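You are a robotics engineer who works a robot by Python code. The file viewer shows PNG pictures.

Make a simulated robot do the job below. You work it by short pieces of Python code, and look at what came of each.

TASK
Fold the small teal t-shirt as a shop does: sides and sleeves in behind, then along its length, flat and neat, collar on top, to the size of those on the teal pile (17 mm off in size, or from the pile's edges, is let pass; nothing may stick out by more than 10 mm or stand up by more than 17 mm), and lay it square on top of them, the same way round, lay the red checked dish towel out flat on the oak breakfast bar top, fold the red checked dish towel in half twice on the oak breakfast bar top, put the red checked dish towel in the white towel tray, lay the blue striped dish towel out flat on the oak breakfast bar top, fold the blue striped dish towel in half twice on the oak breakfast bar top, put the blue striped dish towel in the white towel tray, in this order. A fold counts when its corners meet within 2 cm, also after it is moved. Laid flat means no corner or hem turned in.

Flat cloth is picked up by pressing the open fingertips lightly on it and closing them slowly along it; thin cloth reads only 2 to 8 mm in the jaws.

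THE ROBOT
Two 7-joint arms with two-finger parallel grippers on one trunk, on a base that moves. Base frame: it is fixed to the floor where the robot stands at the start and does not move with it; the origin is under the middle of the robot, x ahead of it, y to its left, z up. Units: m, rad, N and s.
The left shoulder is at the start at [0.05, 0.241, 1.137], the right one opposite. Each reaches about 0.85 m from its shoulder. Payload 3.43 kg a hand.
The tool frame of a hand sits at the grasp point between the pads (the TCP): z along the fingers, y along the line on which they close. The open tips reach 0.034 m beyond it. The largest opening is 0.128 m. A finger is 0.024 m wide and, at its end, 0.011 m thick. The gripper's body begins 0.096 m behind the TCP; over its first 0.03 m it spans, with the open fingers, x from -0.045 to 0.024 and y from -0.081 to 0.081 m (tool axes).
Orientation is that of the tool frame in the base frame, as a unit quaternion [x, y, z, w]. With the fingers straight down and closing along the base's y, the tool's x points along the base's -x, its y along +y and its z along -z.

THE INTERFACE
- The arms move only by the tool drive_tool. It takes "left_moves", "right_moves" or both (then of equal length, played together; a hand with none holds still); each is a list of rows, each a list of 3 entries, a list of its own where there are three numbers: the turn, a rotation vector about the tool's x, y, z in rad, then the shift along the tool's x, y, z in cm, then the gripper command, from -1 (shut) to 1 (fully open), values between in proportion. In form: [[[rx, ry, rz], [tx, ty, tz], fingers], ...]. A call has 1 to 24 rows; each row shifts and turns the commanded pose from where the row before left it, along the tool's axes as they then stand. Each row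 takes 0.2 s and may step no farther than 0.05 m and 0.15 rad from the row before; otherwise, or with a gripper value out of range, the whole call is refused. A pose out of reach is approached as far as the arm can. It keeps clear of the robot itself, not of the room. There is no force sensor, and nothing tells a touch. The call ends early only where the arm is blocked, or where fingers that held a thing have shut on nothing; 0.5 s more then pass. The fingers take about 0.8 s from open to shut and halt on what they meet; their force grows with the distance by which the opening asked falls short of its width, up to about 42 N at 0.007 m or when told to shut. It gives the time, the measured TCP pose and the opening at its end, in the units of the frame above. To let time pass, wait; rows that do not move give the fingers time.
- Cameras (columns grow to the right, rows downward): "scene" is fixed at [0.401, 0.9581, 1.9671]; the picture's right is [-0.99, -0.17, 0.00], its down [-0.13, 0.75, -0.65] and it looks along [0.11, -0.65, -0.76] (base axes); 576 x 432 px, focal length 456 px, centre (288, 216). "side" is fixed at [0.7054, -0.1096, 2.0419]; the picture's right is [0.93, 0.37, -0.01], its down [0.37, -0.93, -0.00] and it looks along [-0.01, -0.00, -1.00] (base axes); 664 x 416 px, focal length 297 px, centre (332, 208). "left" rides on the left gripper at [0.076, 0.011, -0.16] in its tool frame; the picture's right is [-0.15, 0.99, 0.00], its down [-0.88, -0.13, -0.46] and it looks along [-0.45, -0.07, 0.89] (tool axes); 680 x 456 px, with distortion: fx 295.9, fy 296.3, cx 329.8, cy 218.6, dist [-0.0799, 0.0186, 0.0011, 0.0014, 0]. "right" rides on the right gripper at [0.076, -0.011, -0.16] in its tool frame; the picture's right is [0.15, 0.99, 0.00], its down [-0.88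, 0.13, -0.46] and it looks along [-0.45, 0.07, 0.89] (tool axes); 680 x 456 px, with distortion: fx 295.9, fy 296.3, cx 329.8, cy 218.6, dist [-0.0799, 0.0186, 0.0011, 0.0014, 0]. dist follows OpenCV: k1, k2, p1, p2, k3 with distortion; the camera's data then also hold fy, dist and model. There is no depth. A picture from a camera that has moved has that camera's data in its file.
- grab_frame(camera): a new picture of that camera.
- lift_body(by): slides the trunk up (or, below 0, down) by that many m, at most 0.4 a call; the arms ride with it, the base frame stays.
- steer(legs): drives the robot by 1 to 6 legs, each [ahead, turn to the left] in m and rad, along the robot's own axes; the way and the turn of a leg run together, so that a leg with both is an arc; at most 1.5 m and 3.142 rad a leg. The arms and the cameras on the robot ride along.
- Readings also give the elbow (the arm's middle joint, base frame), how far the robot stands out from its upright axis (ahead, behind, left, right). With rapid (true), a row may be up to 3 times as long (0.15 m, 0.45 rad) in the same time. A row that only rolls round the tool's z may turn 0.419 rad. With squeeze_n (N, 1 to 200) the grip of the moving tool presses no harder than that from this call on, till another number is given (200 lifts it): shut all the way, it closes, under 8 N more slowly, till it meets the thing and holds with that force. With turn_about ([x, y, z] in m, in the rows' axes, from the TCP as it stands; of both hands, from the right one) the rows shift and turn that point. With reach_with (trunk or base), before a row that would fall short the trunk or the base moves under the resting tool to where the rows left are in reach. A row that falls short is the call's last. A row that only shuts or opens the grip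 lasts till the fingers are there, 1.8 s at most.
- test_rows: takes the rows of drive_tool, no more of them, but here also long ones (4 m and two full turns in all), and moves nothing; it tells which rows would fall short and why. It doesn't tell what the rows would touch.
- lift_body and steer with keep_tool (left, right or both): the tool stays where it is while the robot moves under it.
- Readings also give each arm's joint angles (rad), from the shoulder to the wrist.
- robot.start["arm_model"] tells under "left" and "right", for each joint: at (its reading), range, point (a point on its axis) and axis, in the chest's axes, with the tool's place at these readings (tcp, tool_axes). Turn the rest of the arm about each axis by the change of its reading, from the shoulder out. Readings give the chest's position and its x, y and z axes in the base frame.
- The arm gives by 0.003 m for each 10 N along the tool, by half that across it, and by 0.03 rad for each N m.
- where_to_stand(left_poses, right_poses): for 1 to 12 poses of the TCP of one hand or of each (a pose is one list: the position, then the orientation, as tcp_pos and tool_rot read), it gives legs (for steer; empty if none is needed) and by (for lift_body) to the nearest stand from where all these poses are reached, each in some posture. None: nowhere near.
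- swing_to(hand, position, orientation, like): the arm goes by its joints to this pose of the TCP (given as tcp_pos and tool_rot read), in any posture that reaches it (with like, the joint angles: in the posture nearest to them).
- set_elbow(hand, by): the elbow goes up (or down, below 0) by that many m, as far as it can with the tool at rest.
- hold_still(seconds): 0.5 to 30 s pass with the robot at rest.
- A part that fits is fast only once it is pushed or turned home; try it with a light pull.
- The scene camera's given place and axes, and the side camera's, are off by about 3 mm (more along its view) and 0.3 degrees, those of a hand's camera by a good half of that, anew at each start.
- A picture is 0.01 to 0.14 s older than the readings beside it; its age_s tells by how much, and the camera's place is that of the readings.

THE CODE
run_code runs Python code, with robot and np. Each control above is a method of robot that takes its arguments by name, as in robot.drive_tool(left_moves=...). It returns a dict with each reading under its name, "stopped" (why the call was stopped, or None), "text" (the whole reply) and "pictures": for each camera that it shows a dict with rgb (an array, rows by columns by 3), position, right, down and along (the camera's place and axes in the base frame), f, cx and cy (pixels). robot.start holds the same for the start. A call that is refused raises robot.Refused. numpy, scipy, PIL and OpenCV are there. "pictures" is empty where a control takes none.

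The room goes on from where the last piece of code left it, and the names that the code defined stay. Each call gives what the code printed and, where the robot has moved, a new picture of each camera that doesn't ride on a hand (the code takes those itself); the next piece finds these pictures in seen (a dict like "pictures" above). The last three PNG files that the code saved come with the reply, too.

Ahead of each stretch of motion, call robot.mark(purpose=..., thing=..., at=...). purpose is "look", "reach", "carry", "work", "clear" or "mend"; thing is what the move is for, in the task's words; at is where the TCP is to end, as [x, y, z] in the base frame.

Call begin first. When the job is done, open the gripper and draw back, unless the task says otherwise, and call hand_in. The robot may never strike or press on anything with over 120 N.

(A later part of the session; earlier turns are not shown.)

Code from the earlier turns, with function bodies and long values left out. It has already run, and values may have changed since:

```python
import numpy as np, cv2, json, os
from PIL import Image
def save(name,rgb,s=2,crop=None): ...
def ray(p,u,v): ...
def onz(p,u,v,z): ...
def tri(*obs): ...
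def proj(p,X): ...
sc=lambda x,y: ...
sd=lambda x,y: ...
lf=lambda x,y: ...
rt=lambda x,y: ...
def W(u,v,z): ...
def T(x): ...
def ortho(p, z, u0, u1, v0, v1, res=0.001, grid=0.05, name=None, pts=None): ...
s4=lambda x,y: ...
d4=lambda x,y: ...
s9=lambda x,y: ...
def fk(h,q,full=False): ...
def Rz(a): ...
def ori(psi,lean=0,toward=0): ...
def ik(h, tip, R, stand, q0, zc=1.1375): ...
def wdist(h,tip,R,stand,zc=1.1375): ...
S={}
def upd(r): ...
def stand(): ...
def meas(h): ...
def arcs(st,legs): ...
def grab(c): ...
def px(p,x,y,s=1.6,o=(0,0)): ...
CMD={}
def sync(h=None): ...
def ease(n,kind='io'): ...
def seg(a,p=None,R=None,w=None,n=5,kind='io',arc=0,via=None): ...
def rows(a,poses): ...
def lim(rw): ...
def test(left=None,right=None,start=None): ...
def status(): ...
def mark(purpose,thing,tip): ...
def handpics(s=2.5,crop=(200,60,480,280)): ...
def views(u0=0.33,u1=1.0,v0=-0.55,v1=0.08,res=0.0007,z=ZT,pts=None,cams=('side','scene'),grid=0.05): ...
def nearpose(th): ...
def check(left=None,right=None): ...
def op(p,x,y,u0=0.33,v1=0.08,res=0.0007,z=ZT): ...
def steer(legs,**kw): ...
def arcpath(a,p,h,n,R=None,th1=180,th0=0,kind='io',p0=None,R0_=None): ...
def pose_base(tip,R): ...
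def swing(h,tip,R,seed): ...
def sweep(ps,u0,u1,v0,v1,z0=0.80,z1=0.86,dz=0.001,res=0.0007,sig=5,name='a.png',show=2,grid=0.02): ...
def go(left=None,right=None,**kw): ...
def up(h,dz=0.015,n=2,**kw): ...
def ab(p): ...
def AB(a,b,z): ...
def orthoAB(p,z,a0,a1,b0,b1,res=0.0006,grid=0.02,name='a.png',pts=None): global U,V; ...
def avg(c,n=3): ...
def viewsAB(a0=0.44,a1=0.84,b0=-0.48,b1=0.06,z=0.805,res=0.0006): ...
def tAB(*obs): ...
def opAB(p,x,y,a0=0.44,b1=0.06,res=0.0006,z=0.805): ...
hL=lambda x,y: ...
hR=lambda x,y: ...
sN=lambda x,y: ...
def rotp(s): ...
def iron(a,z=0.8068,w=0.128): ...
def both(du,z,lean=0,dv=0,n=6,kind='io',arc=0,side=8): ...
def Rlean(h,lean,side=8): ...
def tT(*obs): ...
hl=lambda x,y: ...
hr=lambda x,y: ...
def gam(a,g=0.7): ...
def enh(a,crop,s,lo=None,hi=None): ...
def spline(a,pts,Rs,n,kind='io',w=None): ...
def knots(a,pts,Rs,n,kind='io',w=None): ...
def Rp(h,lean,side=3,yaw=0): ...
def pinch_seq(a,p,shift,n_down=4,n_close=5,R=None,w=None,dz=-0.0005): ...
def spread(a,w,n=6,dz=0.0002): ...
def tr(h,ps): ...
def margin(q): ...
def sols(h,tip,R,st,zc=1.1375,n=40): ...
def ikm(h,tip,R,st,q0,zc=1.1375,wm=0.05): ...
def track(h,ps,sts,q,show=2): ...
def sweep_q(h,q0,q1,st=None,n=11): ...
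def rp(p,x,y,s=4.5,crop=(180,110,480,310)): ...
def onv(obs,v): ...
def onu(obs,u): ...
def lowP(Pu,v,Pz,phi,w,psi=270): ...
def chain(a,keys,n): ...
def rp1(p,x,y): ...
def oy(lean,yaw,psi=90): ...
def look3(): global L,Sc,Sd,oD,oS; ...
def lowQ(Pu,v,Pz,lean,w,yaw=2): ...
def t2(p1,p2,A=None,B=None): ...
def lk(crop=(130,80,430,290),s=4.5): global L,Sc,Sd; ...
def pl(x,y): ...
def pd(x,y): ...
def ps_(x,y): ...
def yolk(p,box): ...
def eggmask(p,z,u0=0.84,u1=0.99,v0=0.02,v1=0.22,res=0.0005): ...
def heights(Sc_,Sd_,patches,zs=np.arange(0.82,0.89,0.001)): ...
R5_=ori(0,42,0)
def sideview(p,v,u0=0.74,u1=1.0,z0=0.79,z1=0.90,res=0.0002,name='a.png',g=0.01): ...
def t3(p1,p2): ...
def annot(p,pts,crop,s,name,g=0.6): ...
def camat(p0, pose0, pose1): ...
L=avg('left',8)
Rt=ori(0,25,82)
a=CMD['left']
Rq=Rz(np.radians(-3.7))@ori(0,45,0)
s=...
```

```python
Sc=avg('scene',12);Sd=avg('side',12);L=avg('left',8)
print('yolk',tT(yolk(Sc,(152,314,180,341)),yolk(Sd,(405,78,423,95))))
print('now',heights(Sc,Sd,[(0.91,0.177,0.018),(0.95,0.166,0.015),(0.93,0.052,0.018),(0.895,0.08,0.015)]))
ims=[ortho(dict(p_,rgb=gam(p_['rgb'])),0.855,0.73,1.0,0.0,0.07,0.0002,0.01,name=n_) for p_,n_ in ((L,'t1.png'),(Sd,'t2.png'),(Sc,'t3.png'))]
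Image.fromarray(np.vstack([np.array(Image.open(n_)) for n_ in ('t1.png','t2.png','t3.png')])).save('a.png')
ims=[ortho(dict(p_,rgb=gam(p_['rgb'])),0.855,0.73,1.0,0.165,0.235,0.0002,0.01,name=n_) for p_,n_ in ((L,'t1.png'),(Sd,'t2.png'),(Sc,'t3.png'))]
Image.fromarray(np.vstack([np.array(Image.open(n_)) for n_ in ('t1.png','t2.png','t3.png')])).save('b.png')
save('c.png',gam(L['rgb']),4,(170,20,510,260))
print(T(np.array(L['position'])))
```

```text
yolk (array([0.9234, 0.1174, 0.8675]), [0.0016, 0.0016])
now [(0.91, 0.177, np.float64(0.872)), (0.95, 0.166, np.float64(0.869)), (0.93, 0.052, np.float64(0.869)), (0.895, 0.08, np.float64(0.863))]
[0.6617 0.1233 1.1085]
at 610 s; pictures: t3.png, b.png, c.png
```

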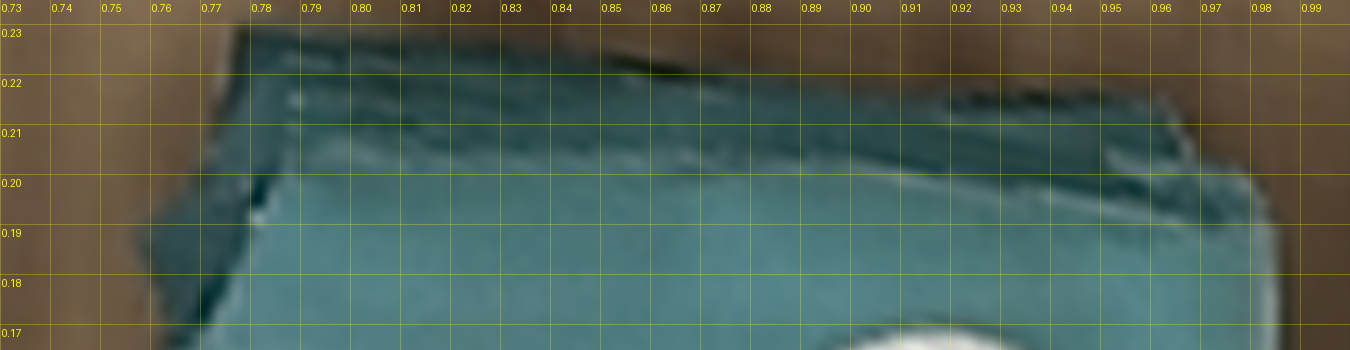

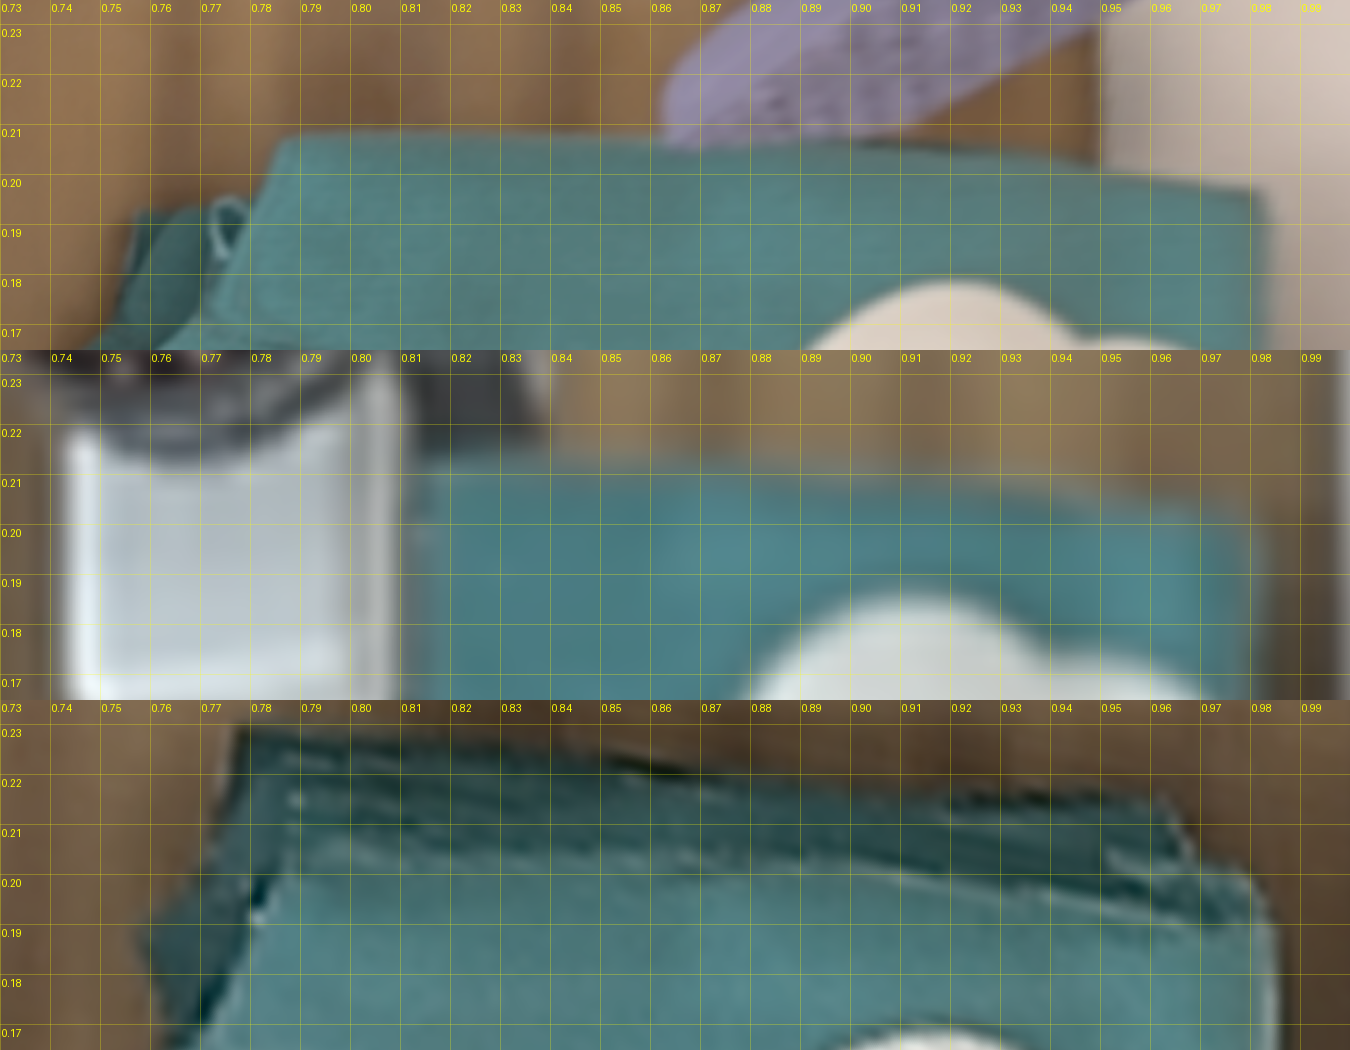

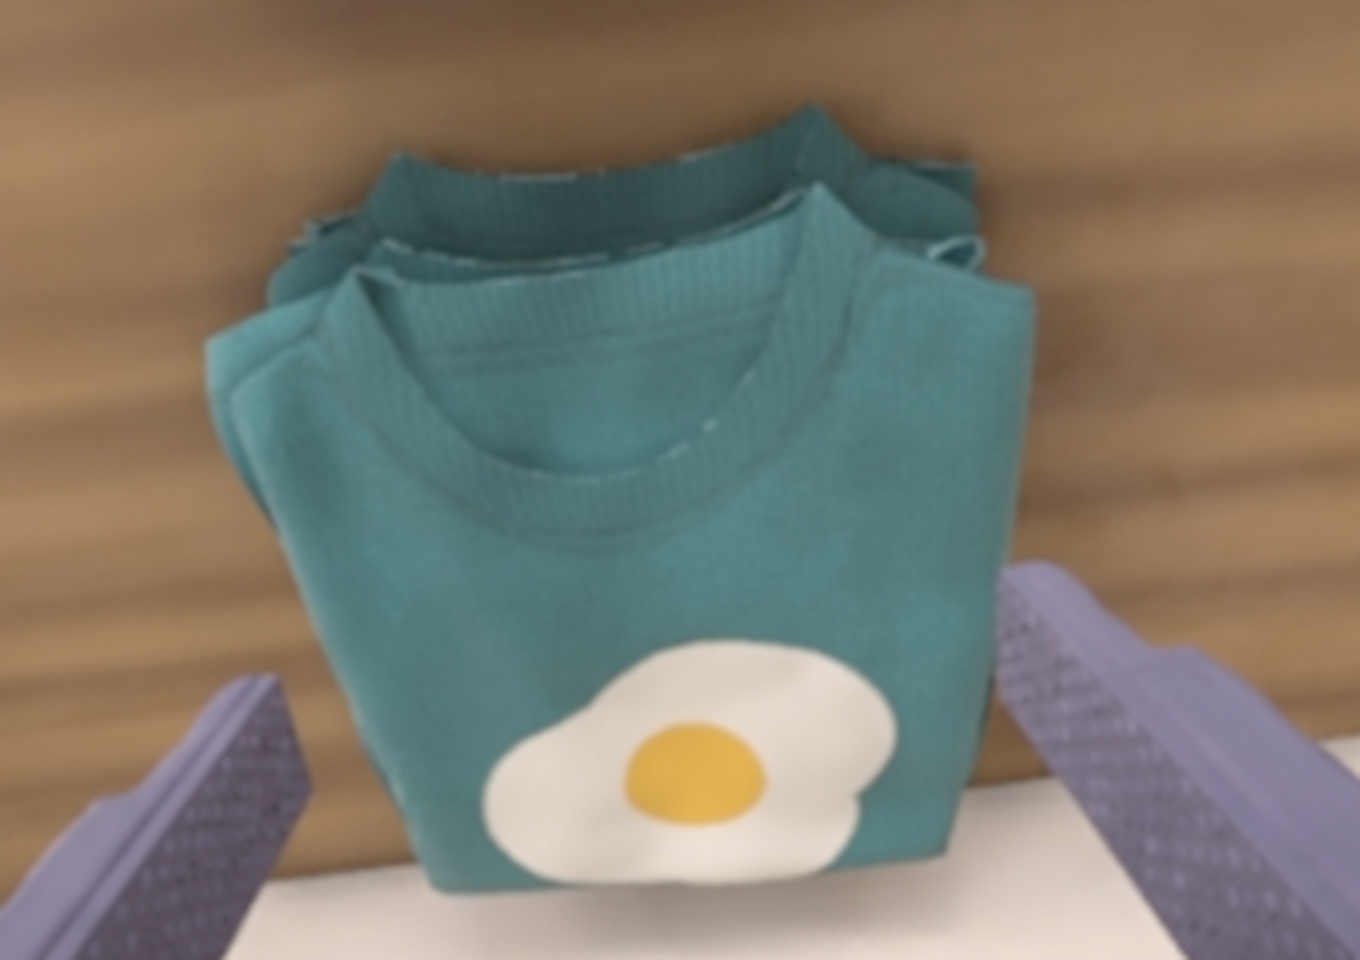

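View a.png

```text
The path a.png is not an absolute path, it should start with `/`. Maybe you meant /a.png?
```

```python
import shutil,os
im=Image.open('a.png');im.save('d.png');print(os.getcwd())
```

```text
/workdir/runs/start0
at 610 s; pictures: d.png
```

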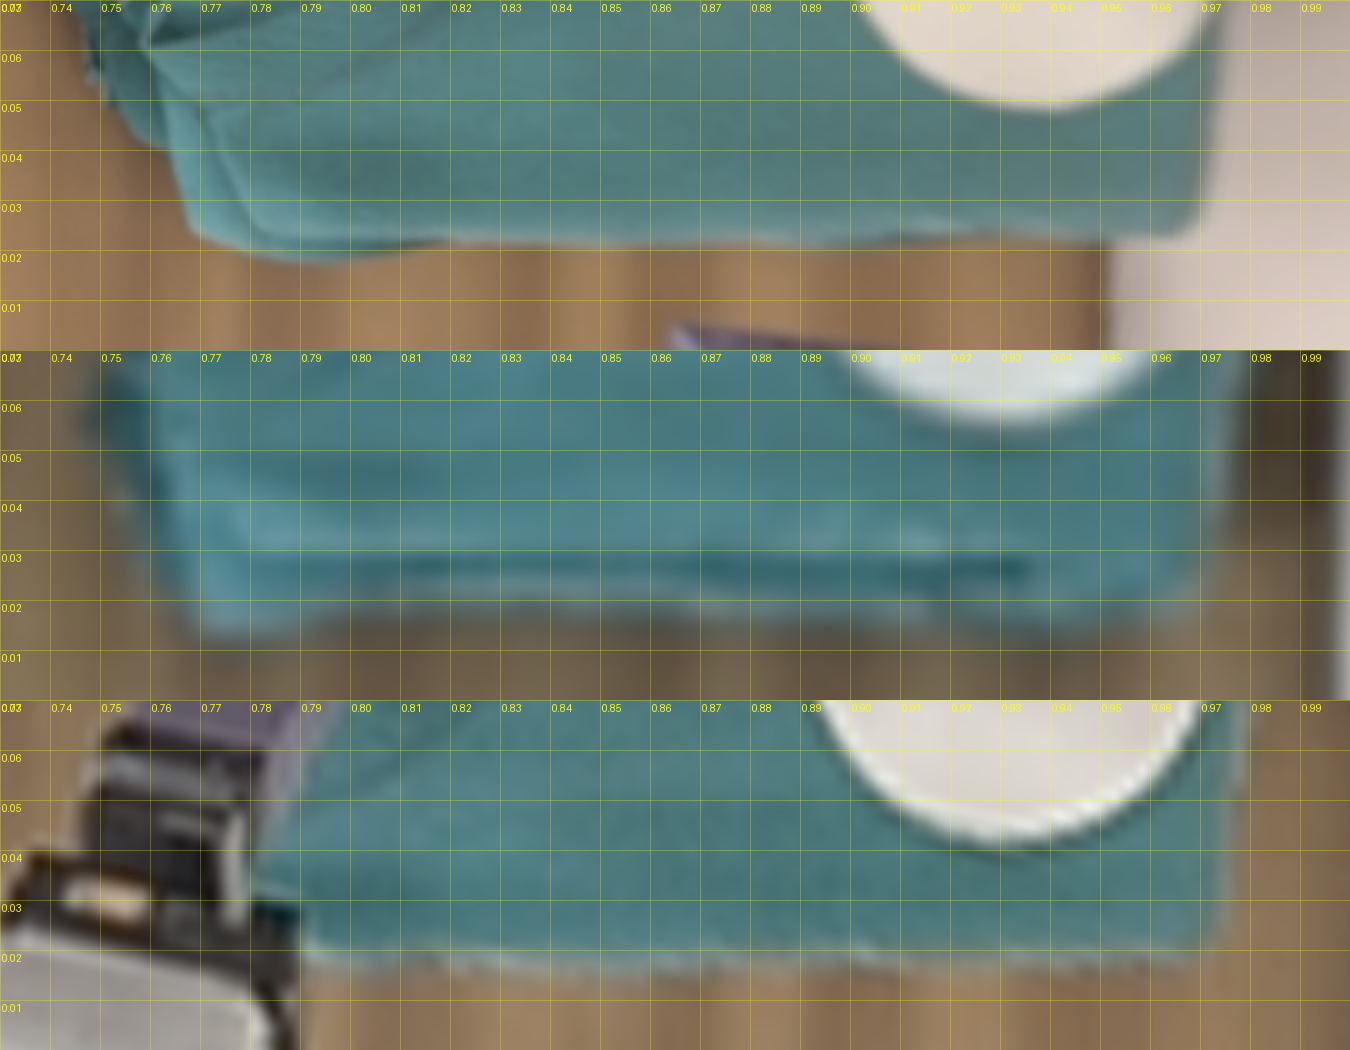

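```python
import time, inspect
status()
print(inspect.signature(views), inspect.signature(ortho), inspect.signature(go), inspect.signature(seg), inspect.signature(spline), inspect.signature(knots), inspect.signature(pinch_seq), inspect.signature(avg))
ps=avg('side',4); pc=avg('scene',4)
save('side.png',ps['rgb'],2)
save('scene.png',pc['rgb'],2)
pr=avg('right',3)
save('right.png',pr['rgb'],1.5)
```

```text
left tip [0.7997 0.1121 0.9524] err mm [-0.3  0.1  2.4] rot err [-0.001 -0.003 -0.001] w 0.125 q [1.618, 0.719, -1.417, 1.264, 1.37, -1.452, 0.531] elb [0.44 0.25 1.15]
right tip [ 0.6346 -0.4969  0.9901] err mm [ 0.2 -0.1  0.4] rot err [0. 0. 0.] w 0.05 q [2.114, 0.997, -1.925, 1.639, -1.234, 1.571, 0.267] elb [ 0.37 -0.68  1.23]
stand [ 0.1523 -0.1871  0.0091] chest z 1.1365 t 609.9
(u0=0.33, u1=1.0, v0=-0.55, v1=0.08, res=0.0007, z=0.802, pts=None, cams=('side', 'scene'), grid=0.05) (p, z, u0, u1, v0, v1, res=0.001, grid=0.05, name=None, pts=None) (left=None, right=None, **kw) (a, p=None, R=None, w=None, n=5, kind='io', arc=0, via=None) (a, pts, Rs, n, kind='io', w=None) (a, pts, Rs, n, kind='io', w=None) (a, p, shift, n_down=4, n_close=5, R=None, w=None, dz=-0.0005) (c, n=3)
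at 610 s; pictures: side.png, scene.png, right.png
```

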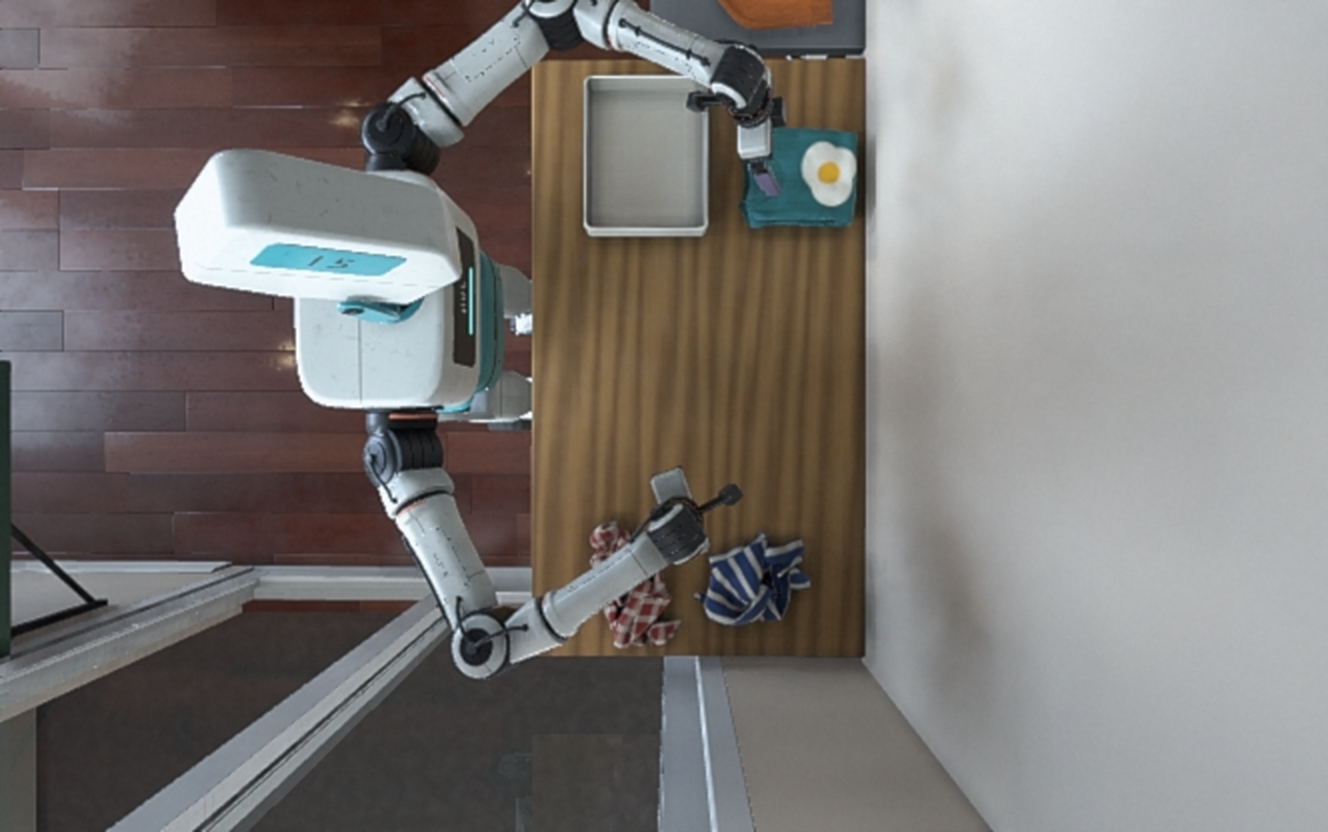

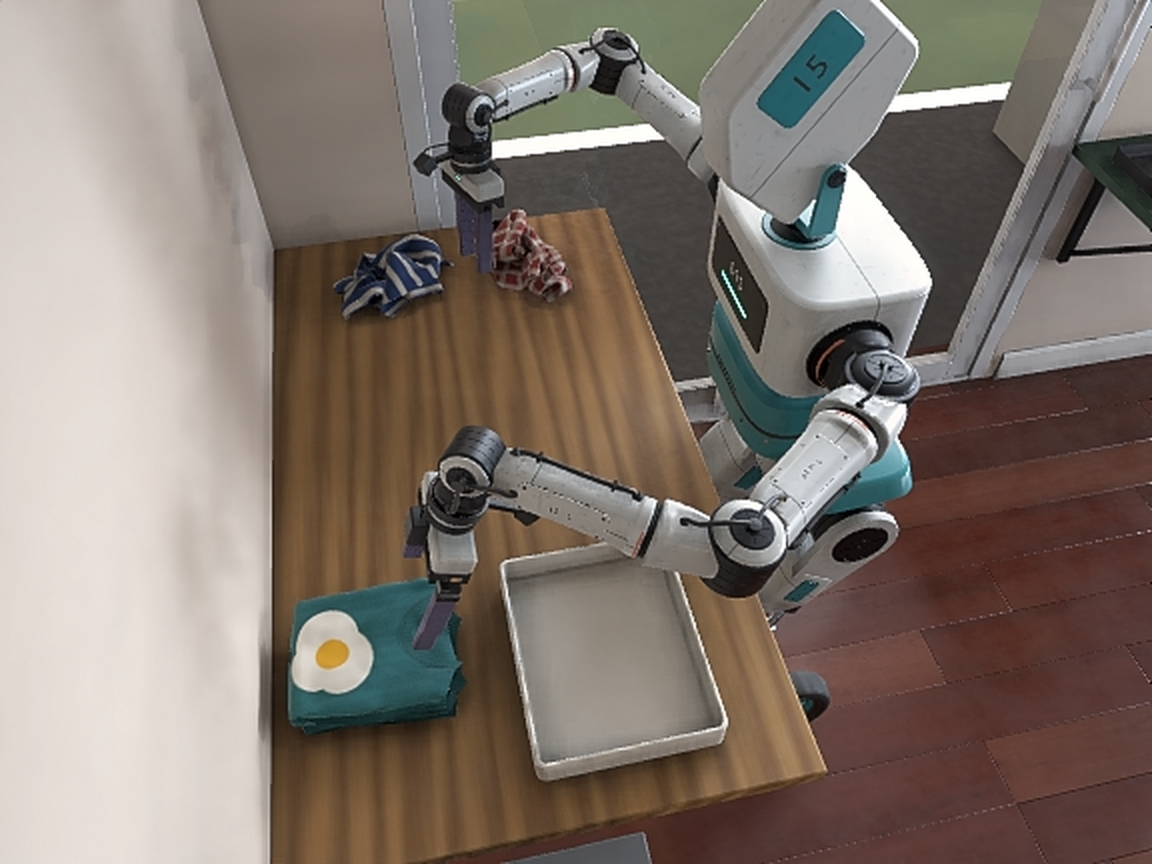

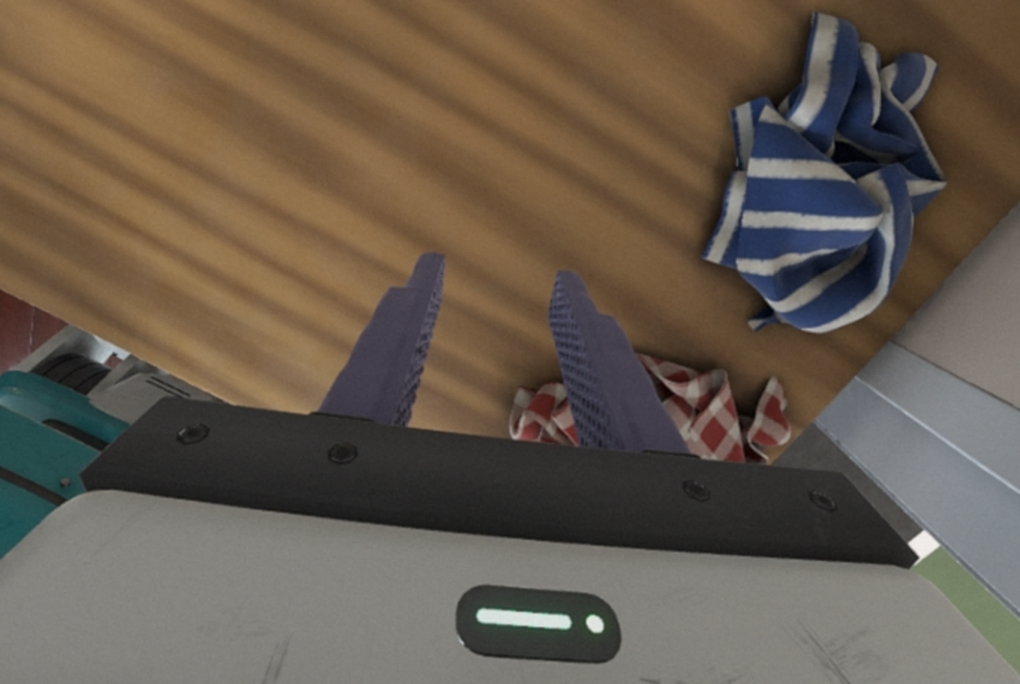

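```python
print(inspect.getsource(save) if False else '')
save('a.png',ps['rgb'],8,crop=(285,250,415,335))
save('b.png',pc['rgb'],8,crop=(160,95,300,170))
save('c.png',pr['rgb'],3,crop=(320,200,560,330))
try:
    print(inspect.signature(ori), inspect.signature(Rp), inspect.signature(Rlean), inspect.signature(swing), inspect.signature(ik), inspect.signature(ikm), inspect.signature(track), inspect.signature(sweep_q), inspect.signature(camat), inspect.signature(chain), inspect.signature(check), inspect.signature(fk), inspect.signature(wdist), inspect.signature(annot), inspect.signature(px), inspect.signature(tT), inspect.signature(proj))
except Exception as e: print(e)
print([k for k in seen.keys()])
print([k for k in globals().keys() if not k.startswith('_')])
```

```text
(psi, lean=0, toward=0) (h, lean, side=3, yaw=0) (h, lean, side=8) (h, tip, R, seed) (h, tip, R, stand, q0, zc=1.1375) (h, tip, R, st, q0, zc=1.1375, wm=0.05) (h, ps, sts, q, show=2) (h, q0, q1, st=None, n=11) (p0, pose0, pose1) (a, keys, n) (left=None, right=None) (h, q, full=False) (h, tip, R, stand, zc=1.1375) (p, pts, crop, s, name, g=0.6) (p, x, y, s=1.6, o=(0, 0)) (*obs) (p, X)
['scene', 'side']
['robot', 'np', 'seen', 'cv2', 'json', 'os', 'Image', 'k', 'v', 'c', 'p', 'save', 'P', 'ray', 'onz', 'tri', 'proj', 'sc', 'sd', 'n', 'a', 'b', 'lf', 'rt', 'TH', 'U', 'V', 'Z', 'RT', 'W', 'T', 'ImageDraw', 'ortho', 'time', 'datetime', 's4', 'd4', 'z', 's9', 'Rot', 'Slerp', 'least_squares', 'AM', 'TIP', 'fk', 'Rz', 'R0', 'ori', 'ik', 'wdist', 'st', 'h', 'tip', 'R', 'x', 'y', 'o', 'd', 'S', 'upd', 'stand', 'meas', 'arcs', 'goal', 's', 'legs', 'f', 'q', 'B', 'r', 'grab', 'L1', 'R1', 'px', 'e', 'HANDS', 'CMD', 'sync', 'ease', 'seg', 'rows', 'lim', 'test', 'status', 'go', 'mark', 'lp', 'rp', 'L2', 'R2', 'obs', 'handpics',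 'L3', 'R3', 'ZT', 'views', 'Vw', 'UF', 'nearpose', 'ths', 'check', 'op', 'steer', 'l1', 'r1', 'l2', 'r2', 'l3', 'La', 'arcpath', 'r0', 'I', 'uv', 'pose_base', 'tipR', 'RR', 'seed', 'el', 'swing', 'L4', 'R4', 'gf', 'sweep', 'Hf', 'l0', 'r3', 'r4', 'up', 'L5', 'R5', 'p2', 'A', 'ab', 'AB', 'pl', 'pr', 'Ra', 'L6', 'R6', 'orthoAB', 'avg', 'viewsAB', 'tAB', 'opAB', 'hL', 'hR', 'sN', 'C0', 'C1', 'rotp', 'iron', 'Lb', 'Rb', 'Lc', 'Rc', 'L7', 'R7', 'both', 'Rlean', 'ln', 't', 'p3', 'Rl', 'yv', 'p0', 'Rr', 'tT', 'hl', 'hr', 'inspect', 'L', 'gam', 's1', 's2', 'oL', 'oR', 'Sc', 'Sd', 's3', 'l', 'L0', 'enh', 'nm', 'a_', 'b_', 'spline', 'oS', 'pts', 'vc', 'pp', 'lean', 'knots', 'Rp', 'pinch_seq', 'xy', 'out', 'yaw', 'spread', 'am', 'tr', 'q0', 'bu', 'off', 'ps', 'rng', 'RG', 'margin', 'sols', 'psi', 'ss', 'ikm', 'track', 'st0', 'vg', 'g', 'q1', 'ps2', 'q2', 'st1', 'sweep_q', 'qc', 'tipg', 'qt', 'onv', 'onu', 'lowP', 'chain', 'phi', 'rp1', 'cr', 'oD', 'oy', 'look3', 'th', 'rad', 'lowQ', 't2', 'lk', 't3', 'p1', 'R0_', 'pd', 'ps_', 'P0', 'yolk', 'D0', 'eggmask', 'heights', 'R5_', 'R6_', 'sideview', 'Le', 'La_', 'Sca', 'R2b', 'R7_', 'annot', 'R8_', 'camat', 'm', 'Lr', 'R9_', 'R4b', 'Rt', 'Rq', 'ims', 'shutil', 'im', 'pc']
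at 610 s; pictures: a.png, b.png, c.png
```

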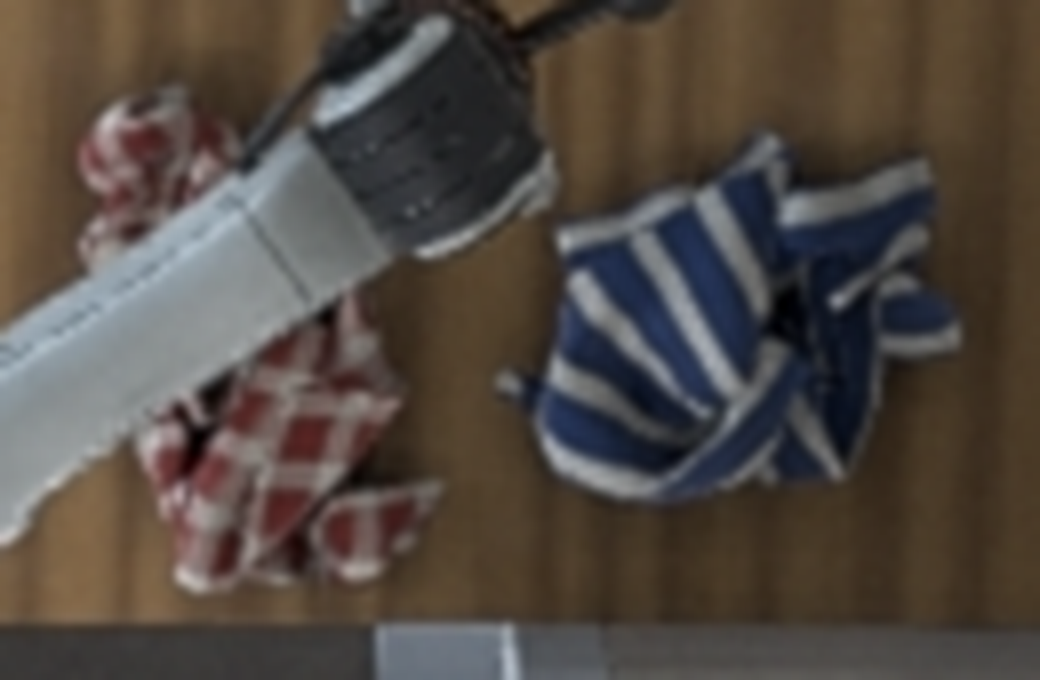

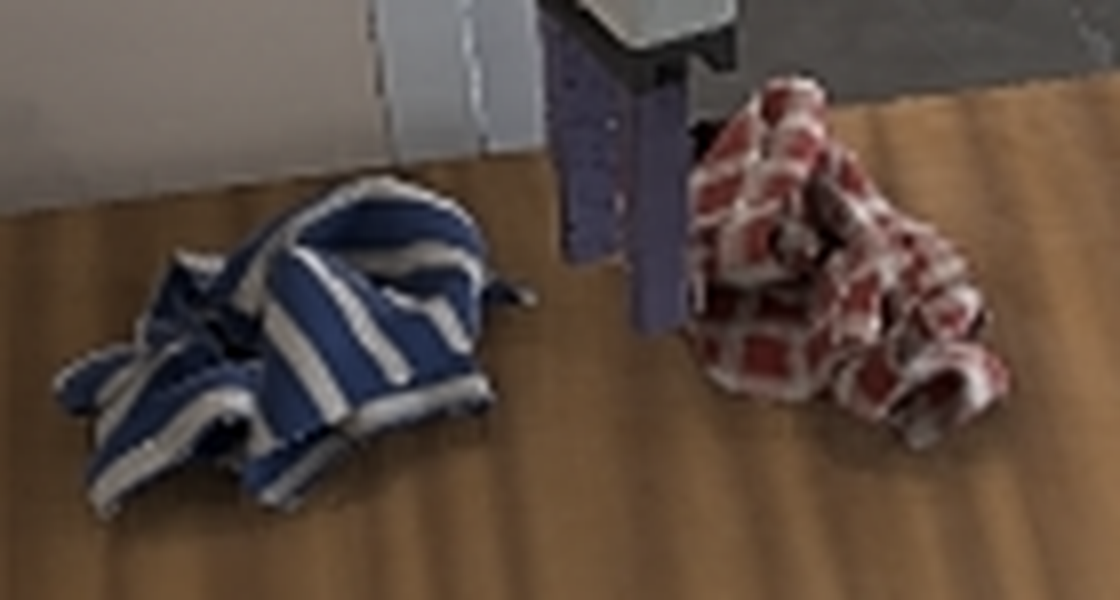

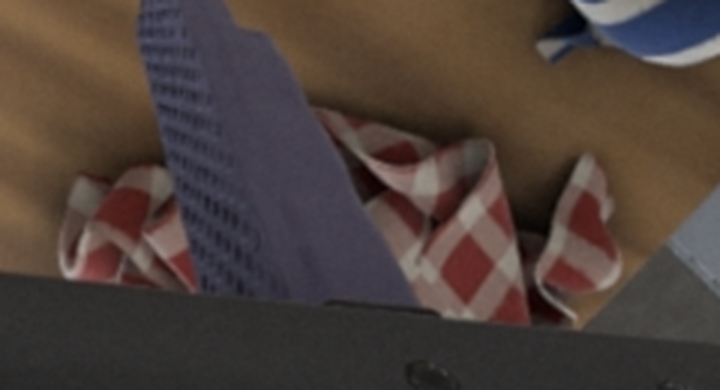

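```python
sync()
r=seg(CMD['right'],np.array([0.48,-0.64,0.975]),ori(160,8,300),0.05,n=8)
l=seg(CMD['left'],np.array([0.62,-0.08,1.02]),ori(0,20,300),0.06,n=8)
print(check(l,r))
mark('reach','red checked dish towel',r[-1][0])
go(l,r)
pr=avg('right',4); ps=avg('side',4)
save('a.png',gam(pr['rgb'],0.8),2)
ortho(pr,0.82,0.38,0.72,-0.88,-0.54,res=0.0004,name='b.png')
```

```text
every row is in reach
left tip [ 0.6203 -0.0798  1.0204] err mm [0.3 0.2 0.4] rot err [ 0.002 -0.     0.001] w 0.0599 q [1.66, 0.719, -1.237, 1.834, 1.709, -1.583, 1.141] elb [0.44 0.25 1.17]
right tip [ 0.4802 -0.64    0.9742] err mm [ 0.2  0.  -0.8] rot err [0.004 0.001 0.004] w 0.05 q [2.281, 1.621, -1.887, 2.124, -1.529, 1.922, 0.848] elb [ 0.21 -0.74  1.14]
stand [ 0.1523 -0.1871  0.0091] chest z 1.1375 t 612.1
at 612 s; pictures: scene, side, a.png, b.png
```

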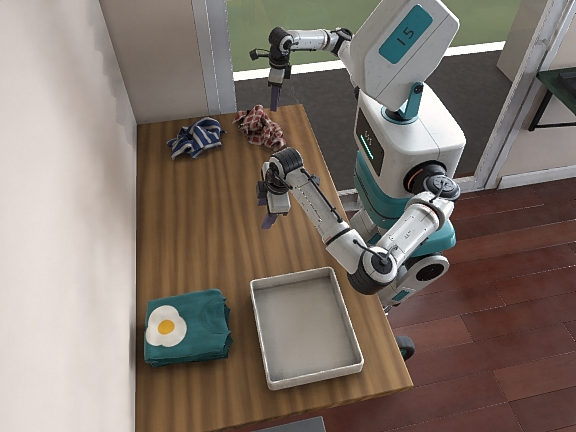

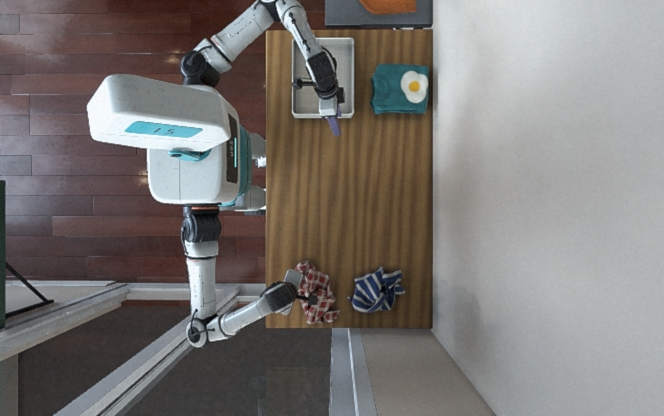

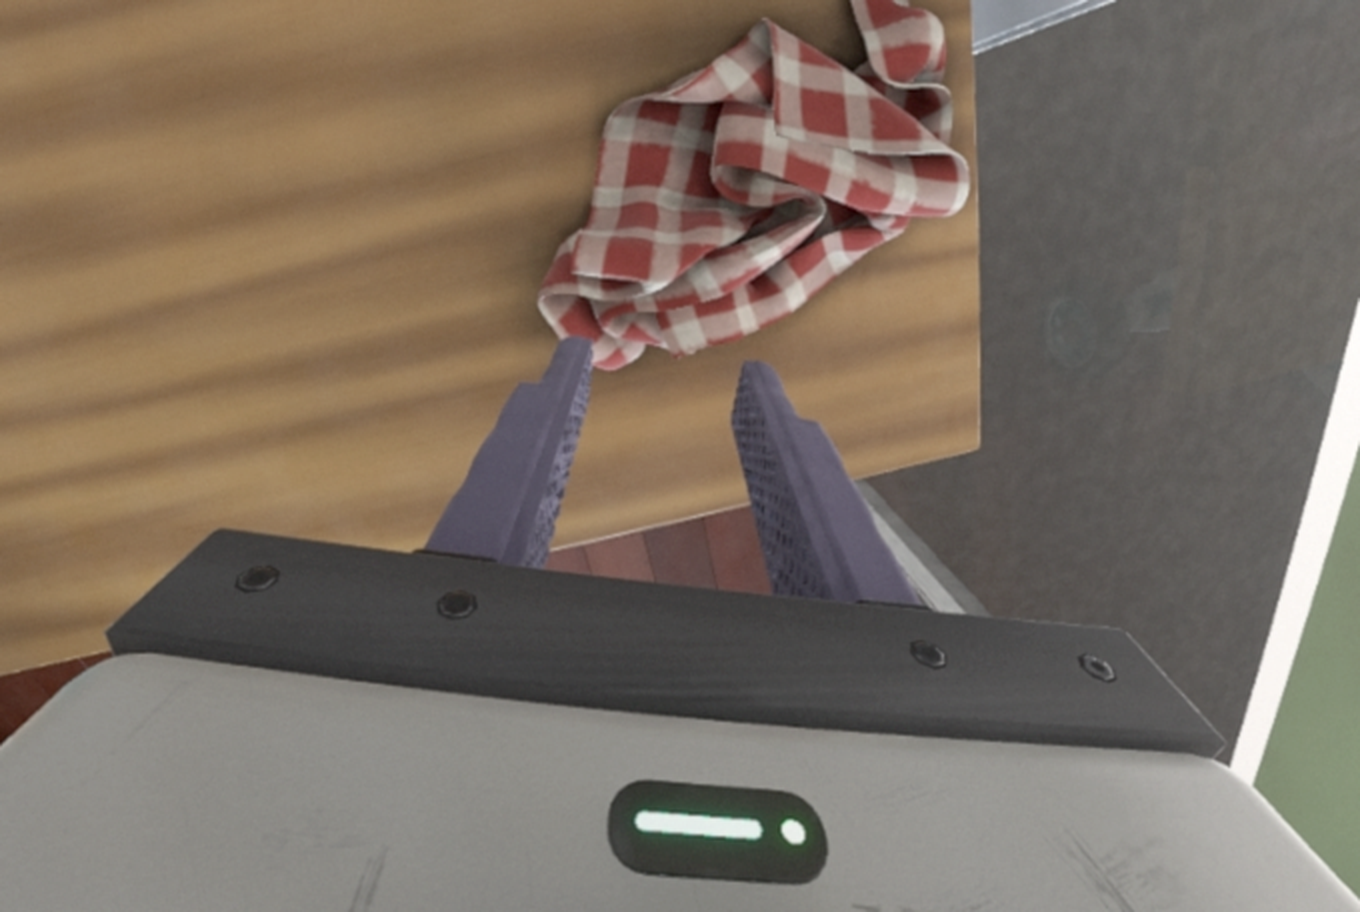

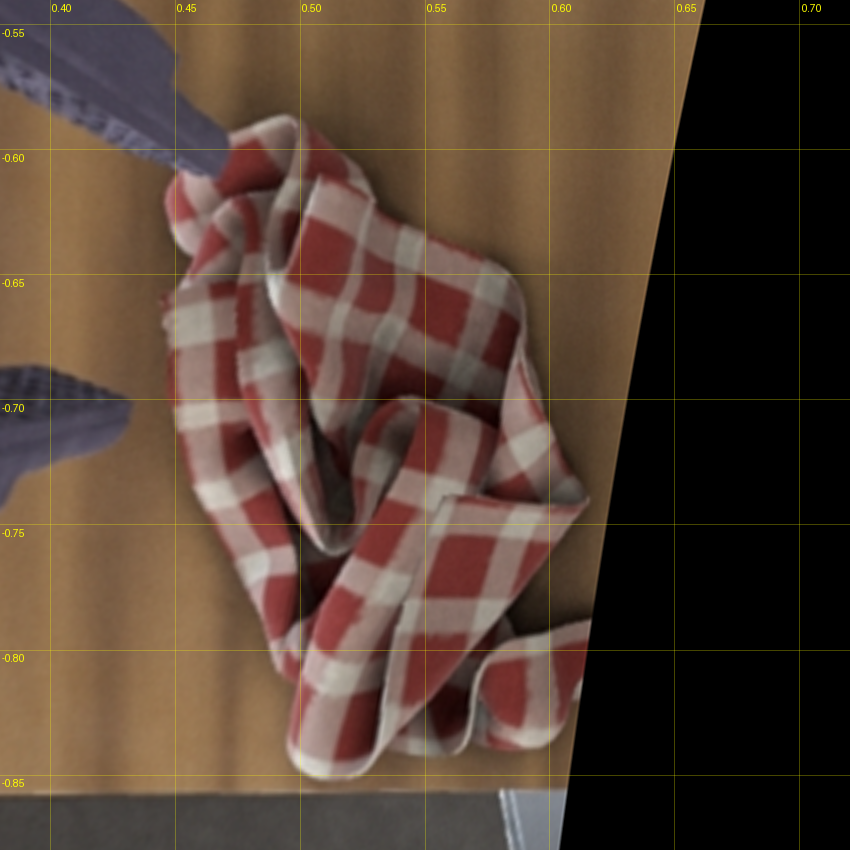

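```python
pr=avg('right',6); pc=avg('scene',6); ps=avg('side',6)
save('a.png',gam(pr['rgb'],0.8),5,crop=(255,0,500,195))
save('b.png',gam(pc['rgb'],0.8),14,crop=(225,95,295,160))
save('c.png',gam(ps['rgb'],0.8),14,crop=(285,255,350,330))
RA=pr;RAc=pc;RAs=ps
```

```text
at 612 s; pictures: a.png, b.png, c.png
```

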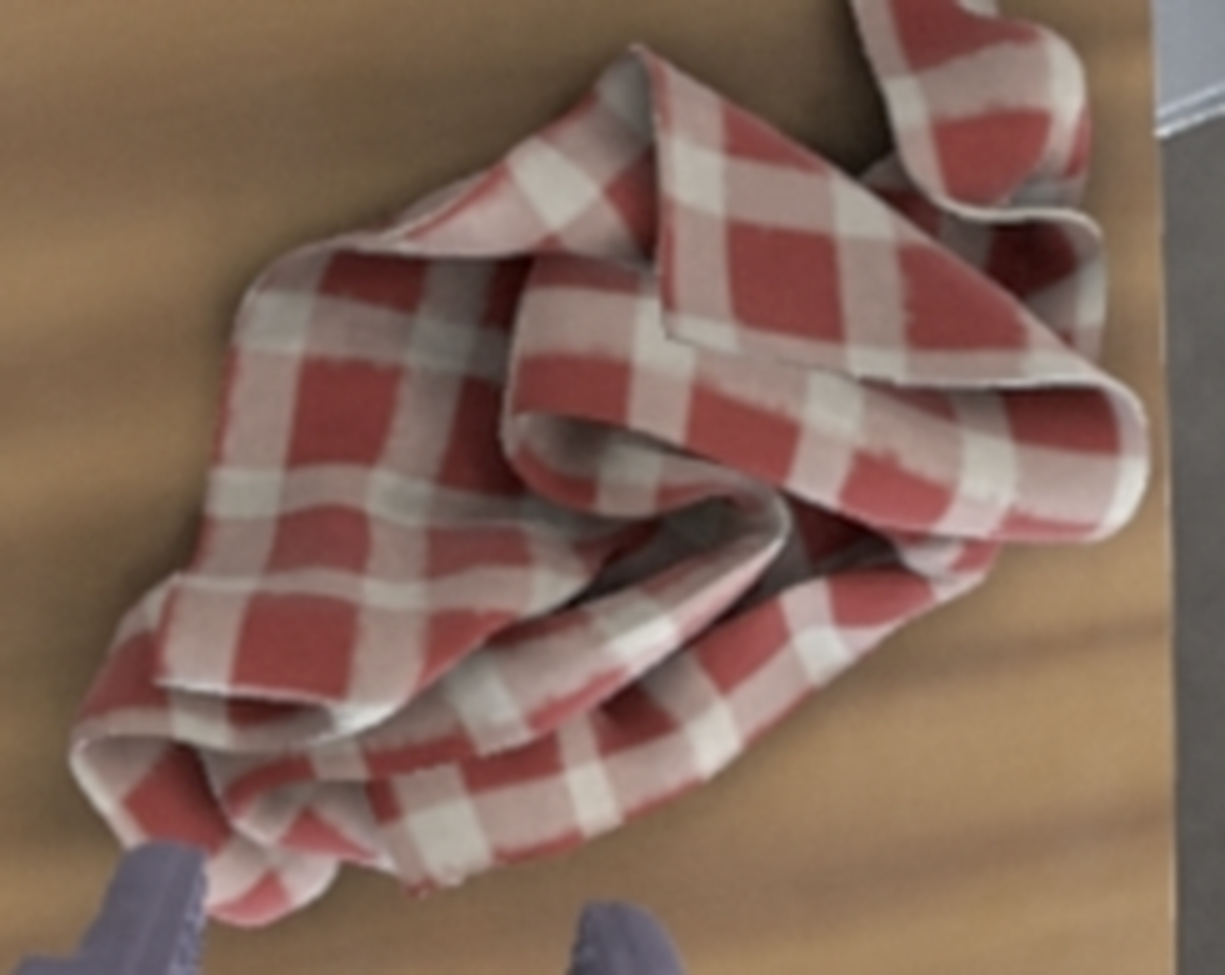

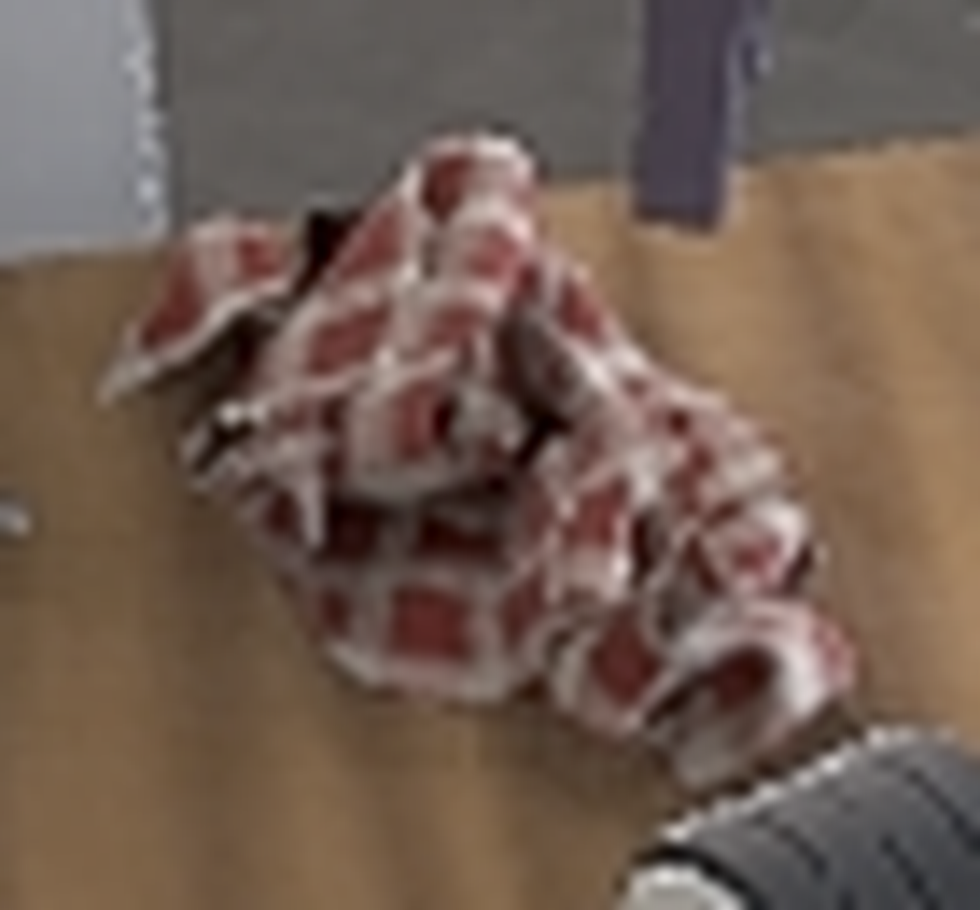

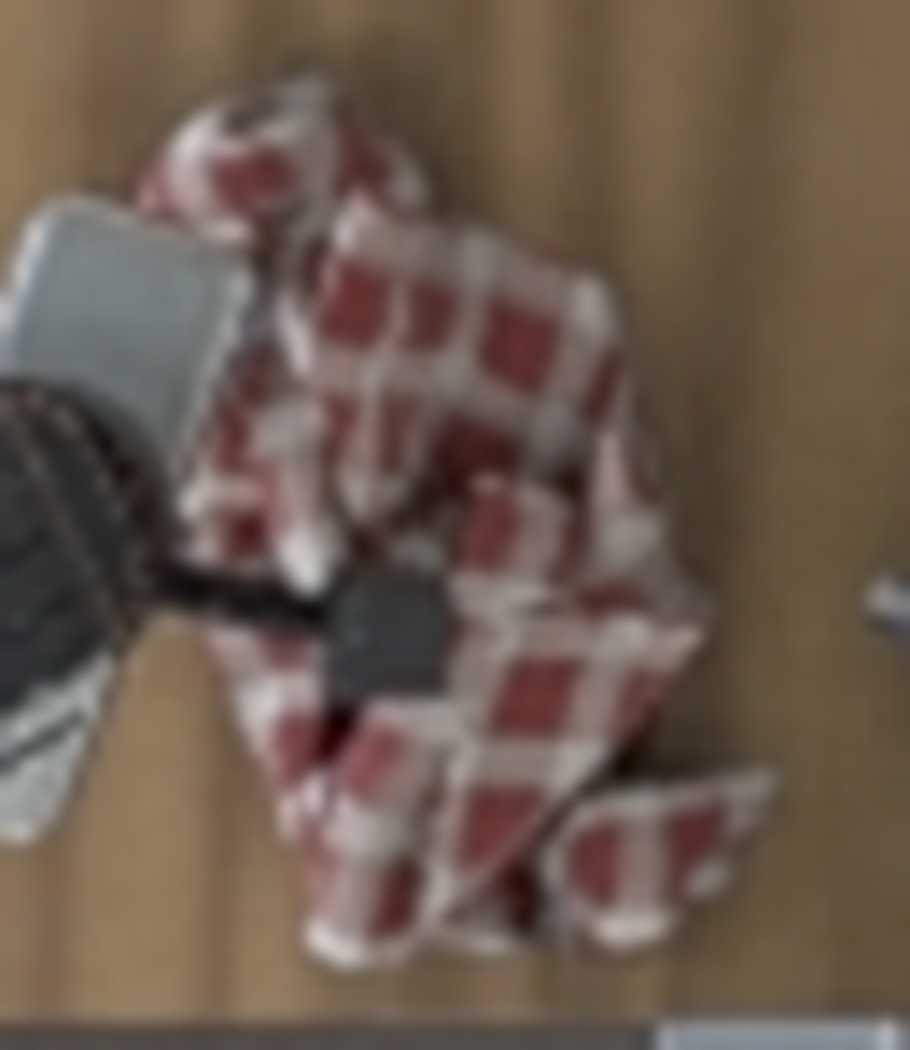

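```python
def H_(x,y): return px(RA,x,y,5,(255,0))
def C_(x,y): return px(RAc,x,y,14,(225,95))
def S_(x,y): return px(RAs,x,y,14,(285,255))
for nm,o in dict(A=[H_(668,332),C_(385,372),S_(482,620)],B=[H_(157,683),C_(590,610),S_(355,205)],F=[H_(640,45),C_(232,412),S_(703,632)],
   G=[H_(245,290),C_(335,650),S_(598,278)],Top=[H_(1145,440),C_(470,140),S_(345,965)],C=[C_(103,400),S_(775,772)],
   sqA=[H_(785,280),C_(348,338),S_(535,695)],sqB=[H_(295,640),C_(595,520),S_(355,305)]).items():
    print(nm,tT(*o), tT(o[0],o[-1]))
```

```text
A (array([ 0.5538, -0.7304,  0.8433]), [0.0038, 0.0043, 0.0079]) (array([ 0.5522, -0.6971,  0.9536]), [0.0013, 0.0013])
B (array([ 0.5134, -0.611 ,  0.8456]), [0.0035, 0.0073, 0.0042]) (array([ 0.5089, -0.6112,  0.8368]), [0.0002, 0.0002])
F (array([ 0.6079, -0.7346,  0.8352]), [0.0044, 0.0061, 0.0017]) (array([ 0.6096, -0.7318,  0.8474]), [0.0006, 0.0006])
G (array([ 0.5836, -0.6436,  0.8155]), [0.0054, 0.0043, 0.0083]) (array([ 0.5826, -0.6459,  0.793 ]), [0.0061, 0.0061])
Top (array([ 0.5136, -0.8298,  0.8475]), [0.0053, 0.0031, 0.0073]) (array([ 0.515 , -0.8135,  0.8813]), [0.0051, 0.0051])
C (array([ 0.6328, -0.7866,  0.8029]), [0.0019, 0.0019]) (array([ 0.6328, -0.7866,  0.8029]), [0.0019, 0.0019])
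sqA (array([ 0.563 , -0.7565,  0.8368]), [0.0036, 0.0019, 0.004]) (array([ 0.5616, -0.7411,  0.8808]), [0.0025, 0.0025])
sqB (array([ 0.5123, -0.6399,  0.8522]), [0.0026, 0.0017, 0.0038]) (array([ 0.5089, -0.6433,  0.8229]), [0.0014, 0.0014])
at 612 s; pictures: none, as the robot has not moved
```

```python
def dirv(lean,toward):
    a=np.radians(lean);t=np.radians(toward)
    return np.array([np.sin(a)*np.cos(t),np.sin(a)*np.sin(t),-np.cos(a)])
cB=np.array([0.512,-0.611,0.843]); cA=np.array([0.554,-0.731,0.843])
RB=ori(15,55,285)
pB=cB-0.065*dirv(55,285)+np.array([0,0,0.005])
l=spline(CMD['left'],[np.array([0.52,-0.36,0.97]),pB],[ori(8,42,288),RB],12,w=[0.045,0.035])
r=seg(CMD['right'],np.array([0.578,-0.728,0.915]),ori(178,8,300),0.035,n=8)
r=r+[r[-1]]*4
print(pB,check(l,r))
print(S.keys())
print(track('left',l,[stand()]*len(l),np.array(S['left']['joints']) if 'left' in S and 'joints' in S['left'] else None) if False else '')
```

```text
[ 0.4982 -0.5596  0.8853] every row is in reach
dict_keys(['stopped', 't', 'left_tcp_pos', 'left_tool_rot', 'left_gripper_width', 'left_joint angles', 'left_elbow', 'right_tcp_pos', 'right_tool_rot', 'right_gripper_width', 'right_joint angles', 'right_elbow', 'trunk travel left (down, up)', 'robot x, y, heading', 'stands out', 'chest position', 'chest axes', 'arm_model', "left joints allow a turn about the tool's z of", "right joints allow a turn about the tool's z of", 'right hand out of reach, approached as far as the arm can', 'stopped in leg 1'])
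at 612 s; pictures: scene, side
```

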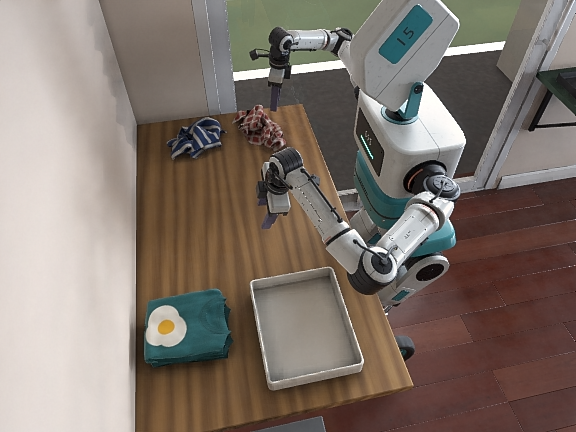

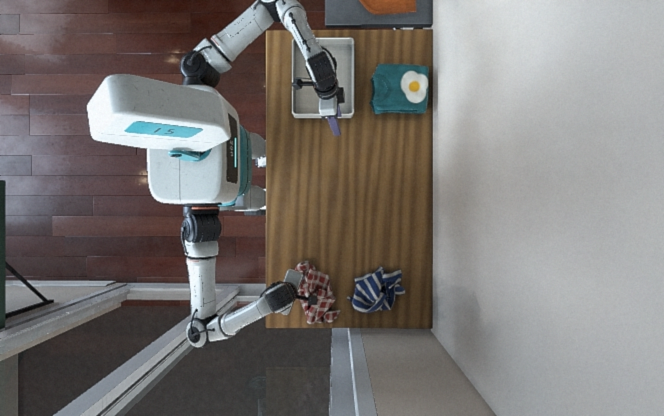

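```python
mark('reach','red checked dish towel, two corners',pB)
go(l,r)
pl=avg('left',5); pr=avg('right',5)
save('a.png',gam(pl['rgb'],0.8),2)
save('b.png',gam(pr['rgb'],0.8),2)
print(S['trunk travel left (down, up)'])
```

```text
left tip [ 0.4987 -0.5599  0.8856] err mm [ 0.4 -0.3  0.3] rot err [ 0.003  0.005 -0.005] w 0.0348 q [1.182, -0.276, -1.566, 1.473, 0.709, -0.787, 2.169] elb [ 0.47 -0.05  1.03]
right tip [ 0.5784 -0.7281  0.9148] err mm [ 0.4 -0.1 -0.2] rot err [0.002 0.001 0.005] w 0.034 q [2.168, 1.429, -2.101, 1.627, -1.618, 1.583, 0.213] elb [ 0.26 -0.73  1.16]
stand [ 0.1523 -0.1871  0.0091] chest z 1.1379 t 615.8
[-0.309, 0.092]
at 616 s; pictures: scene, side, a.png, b.png
```

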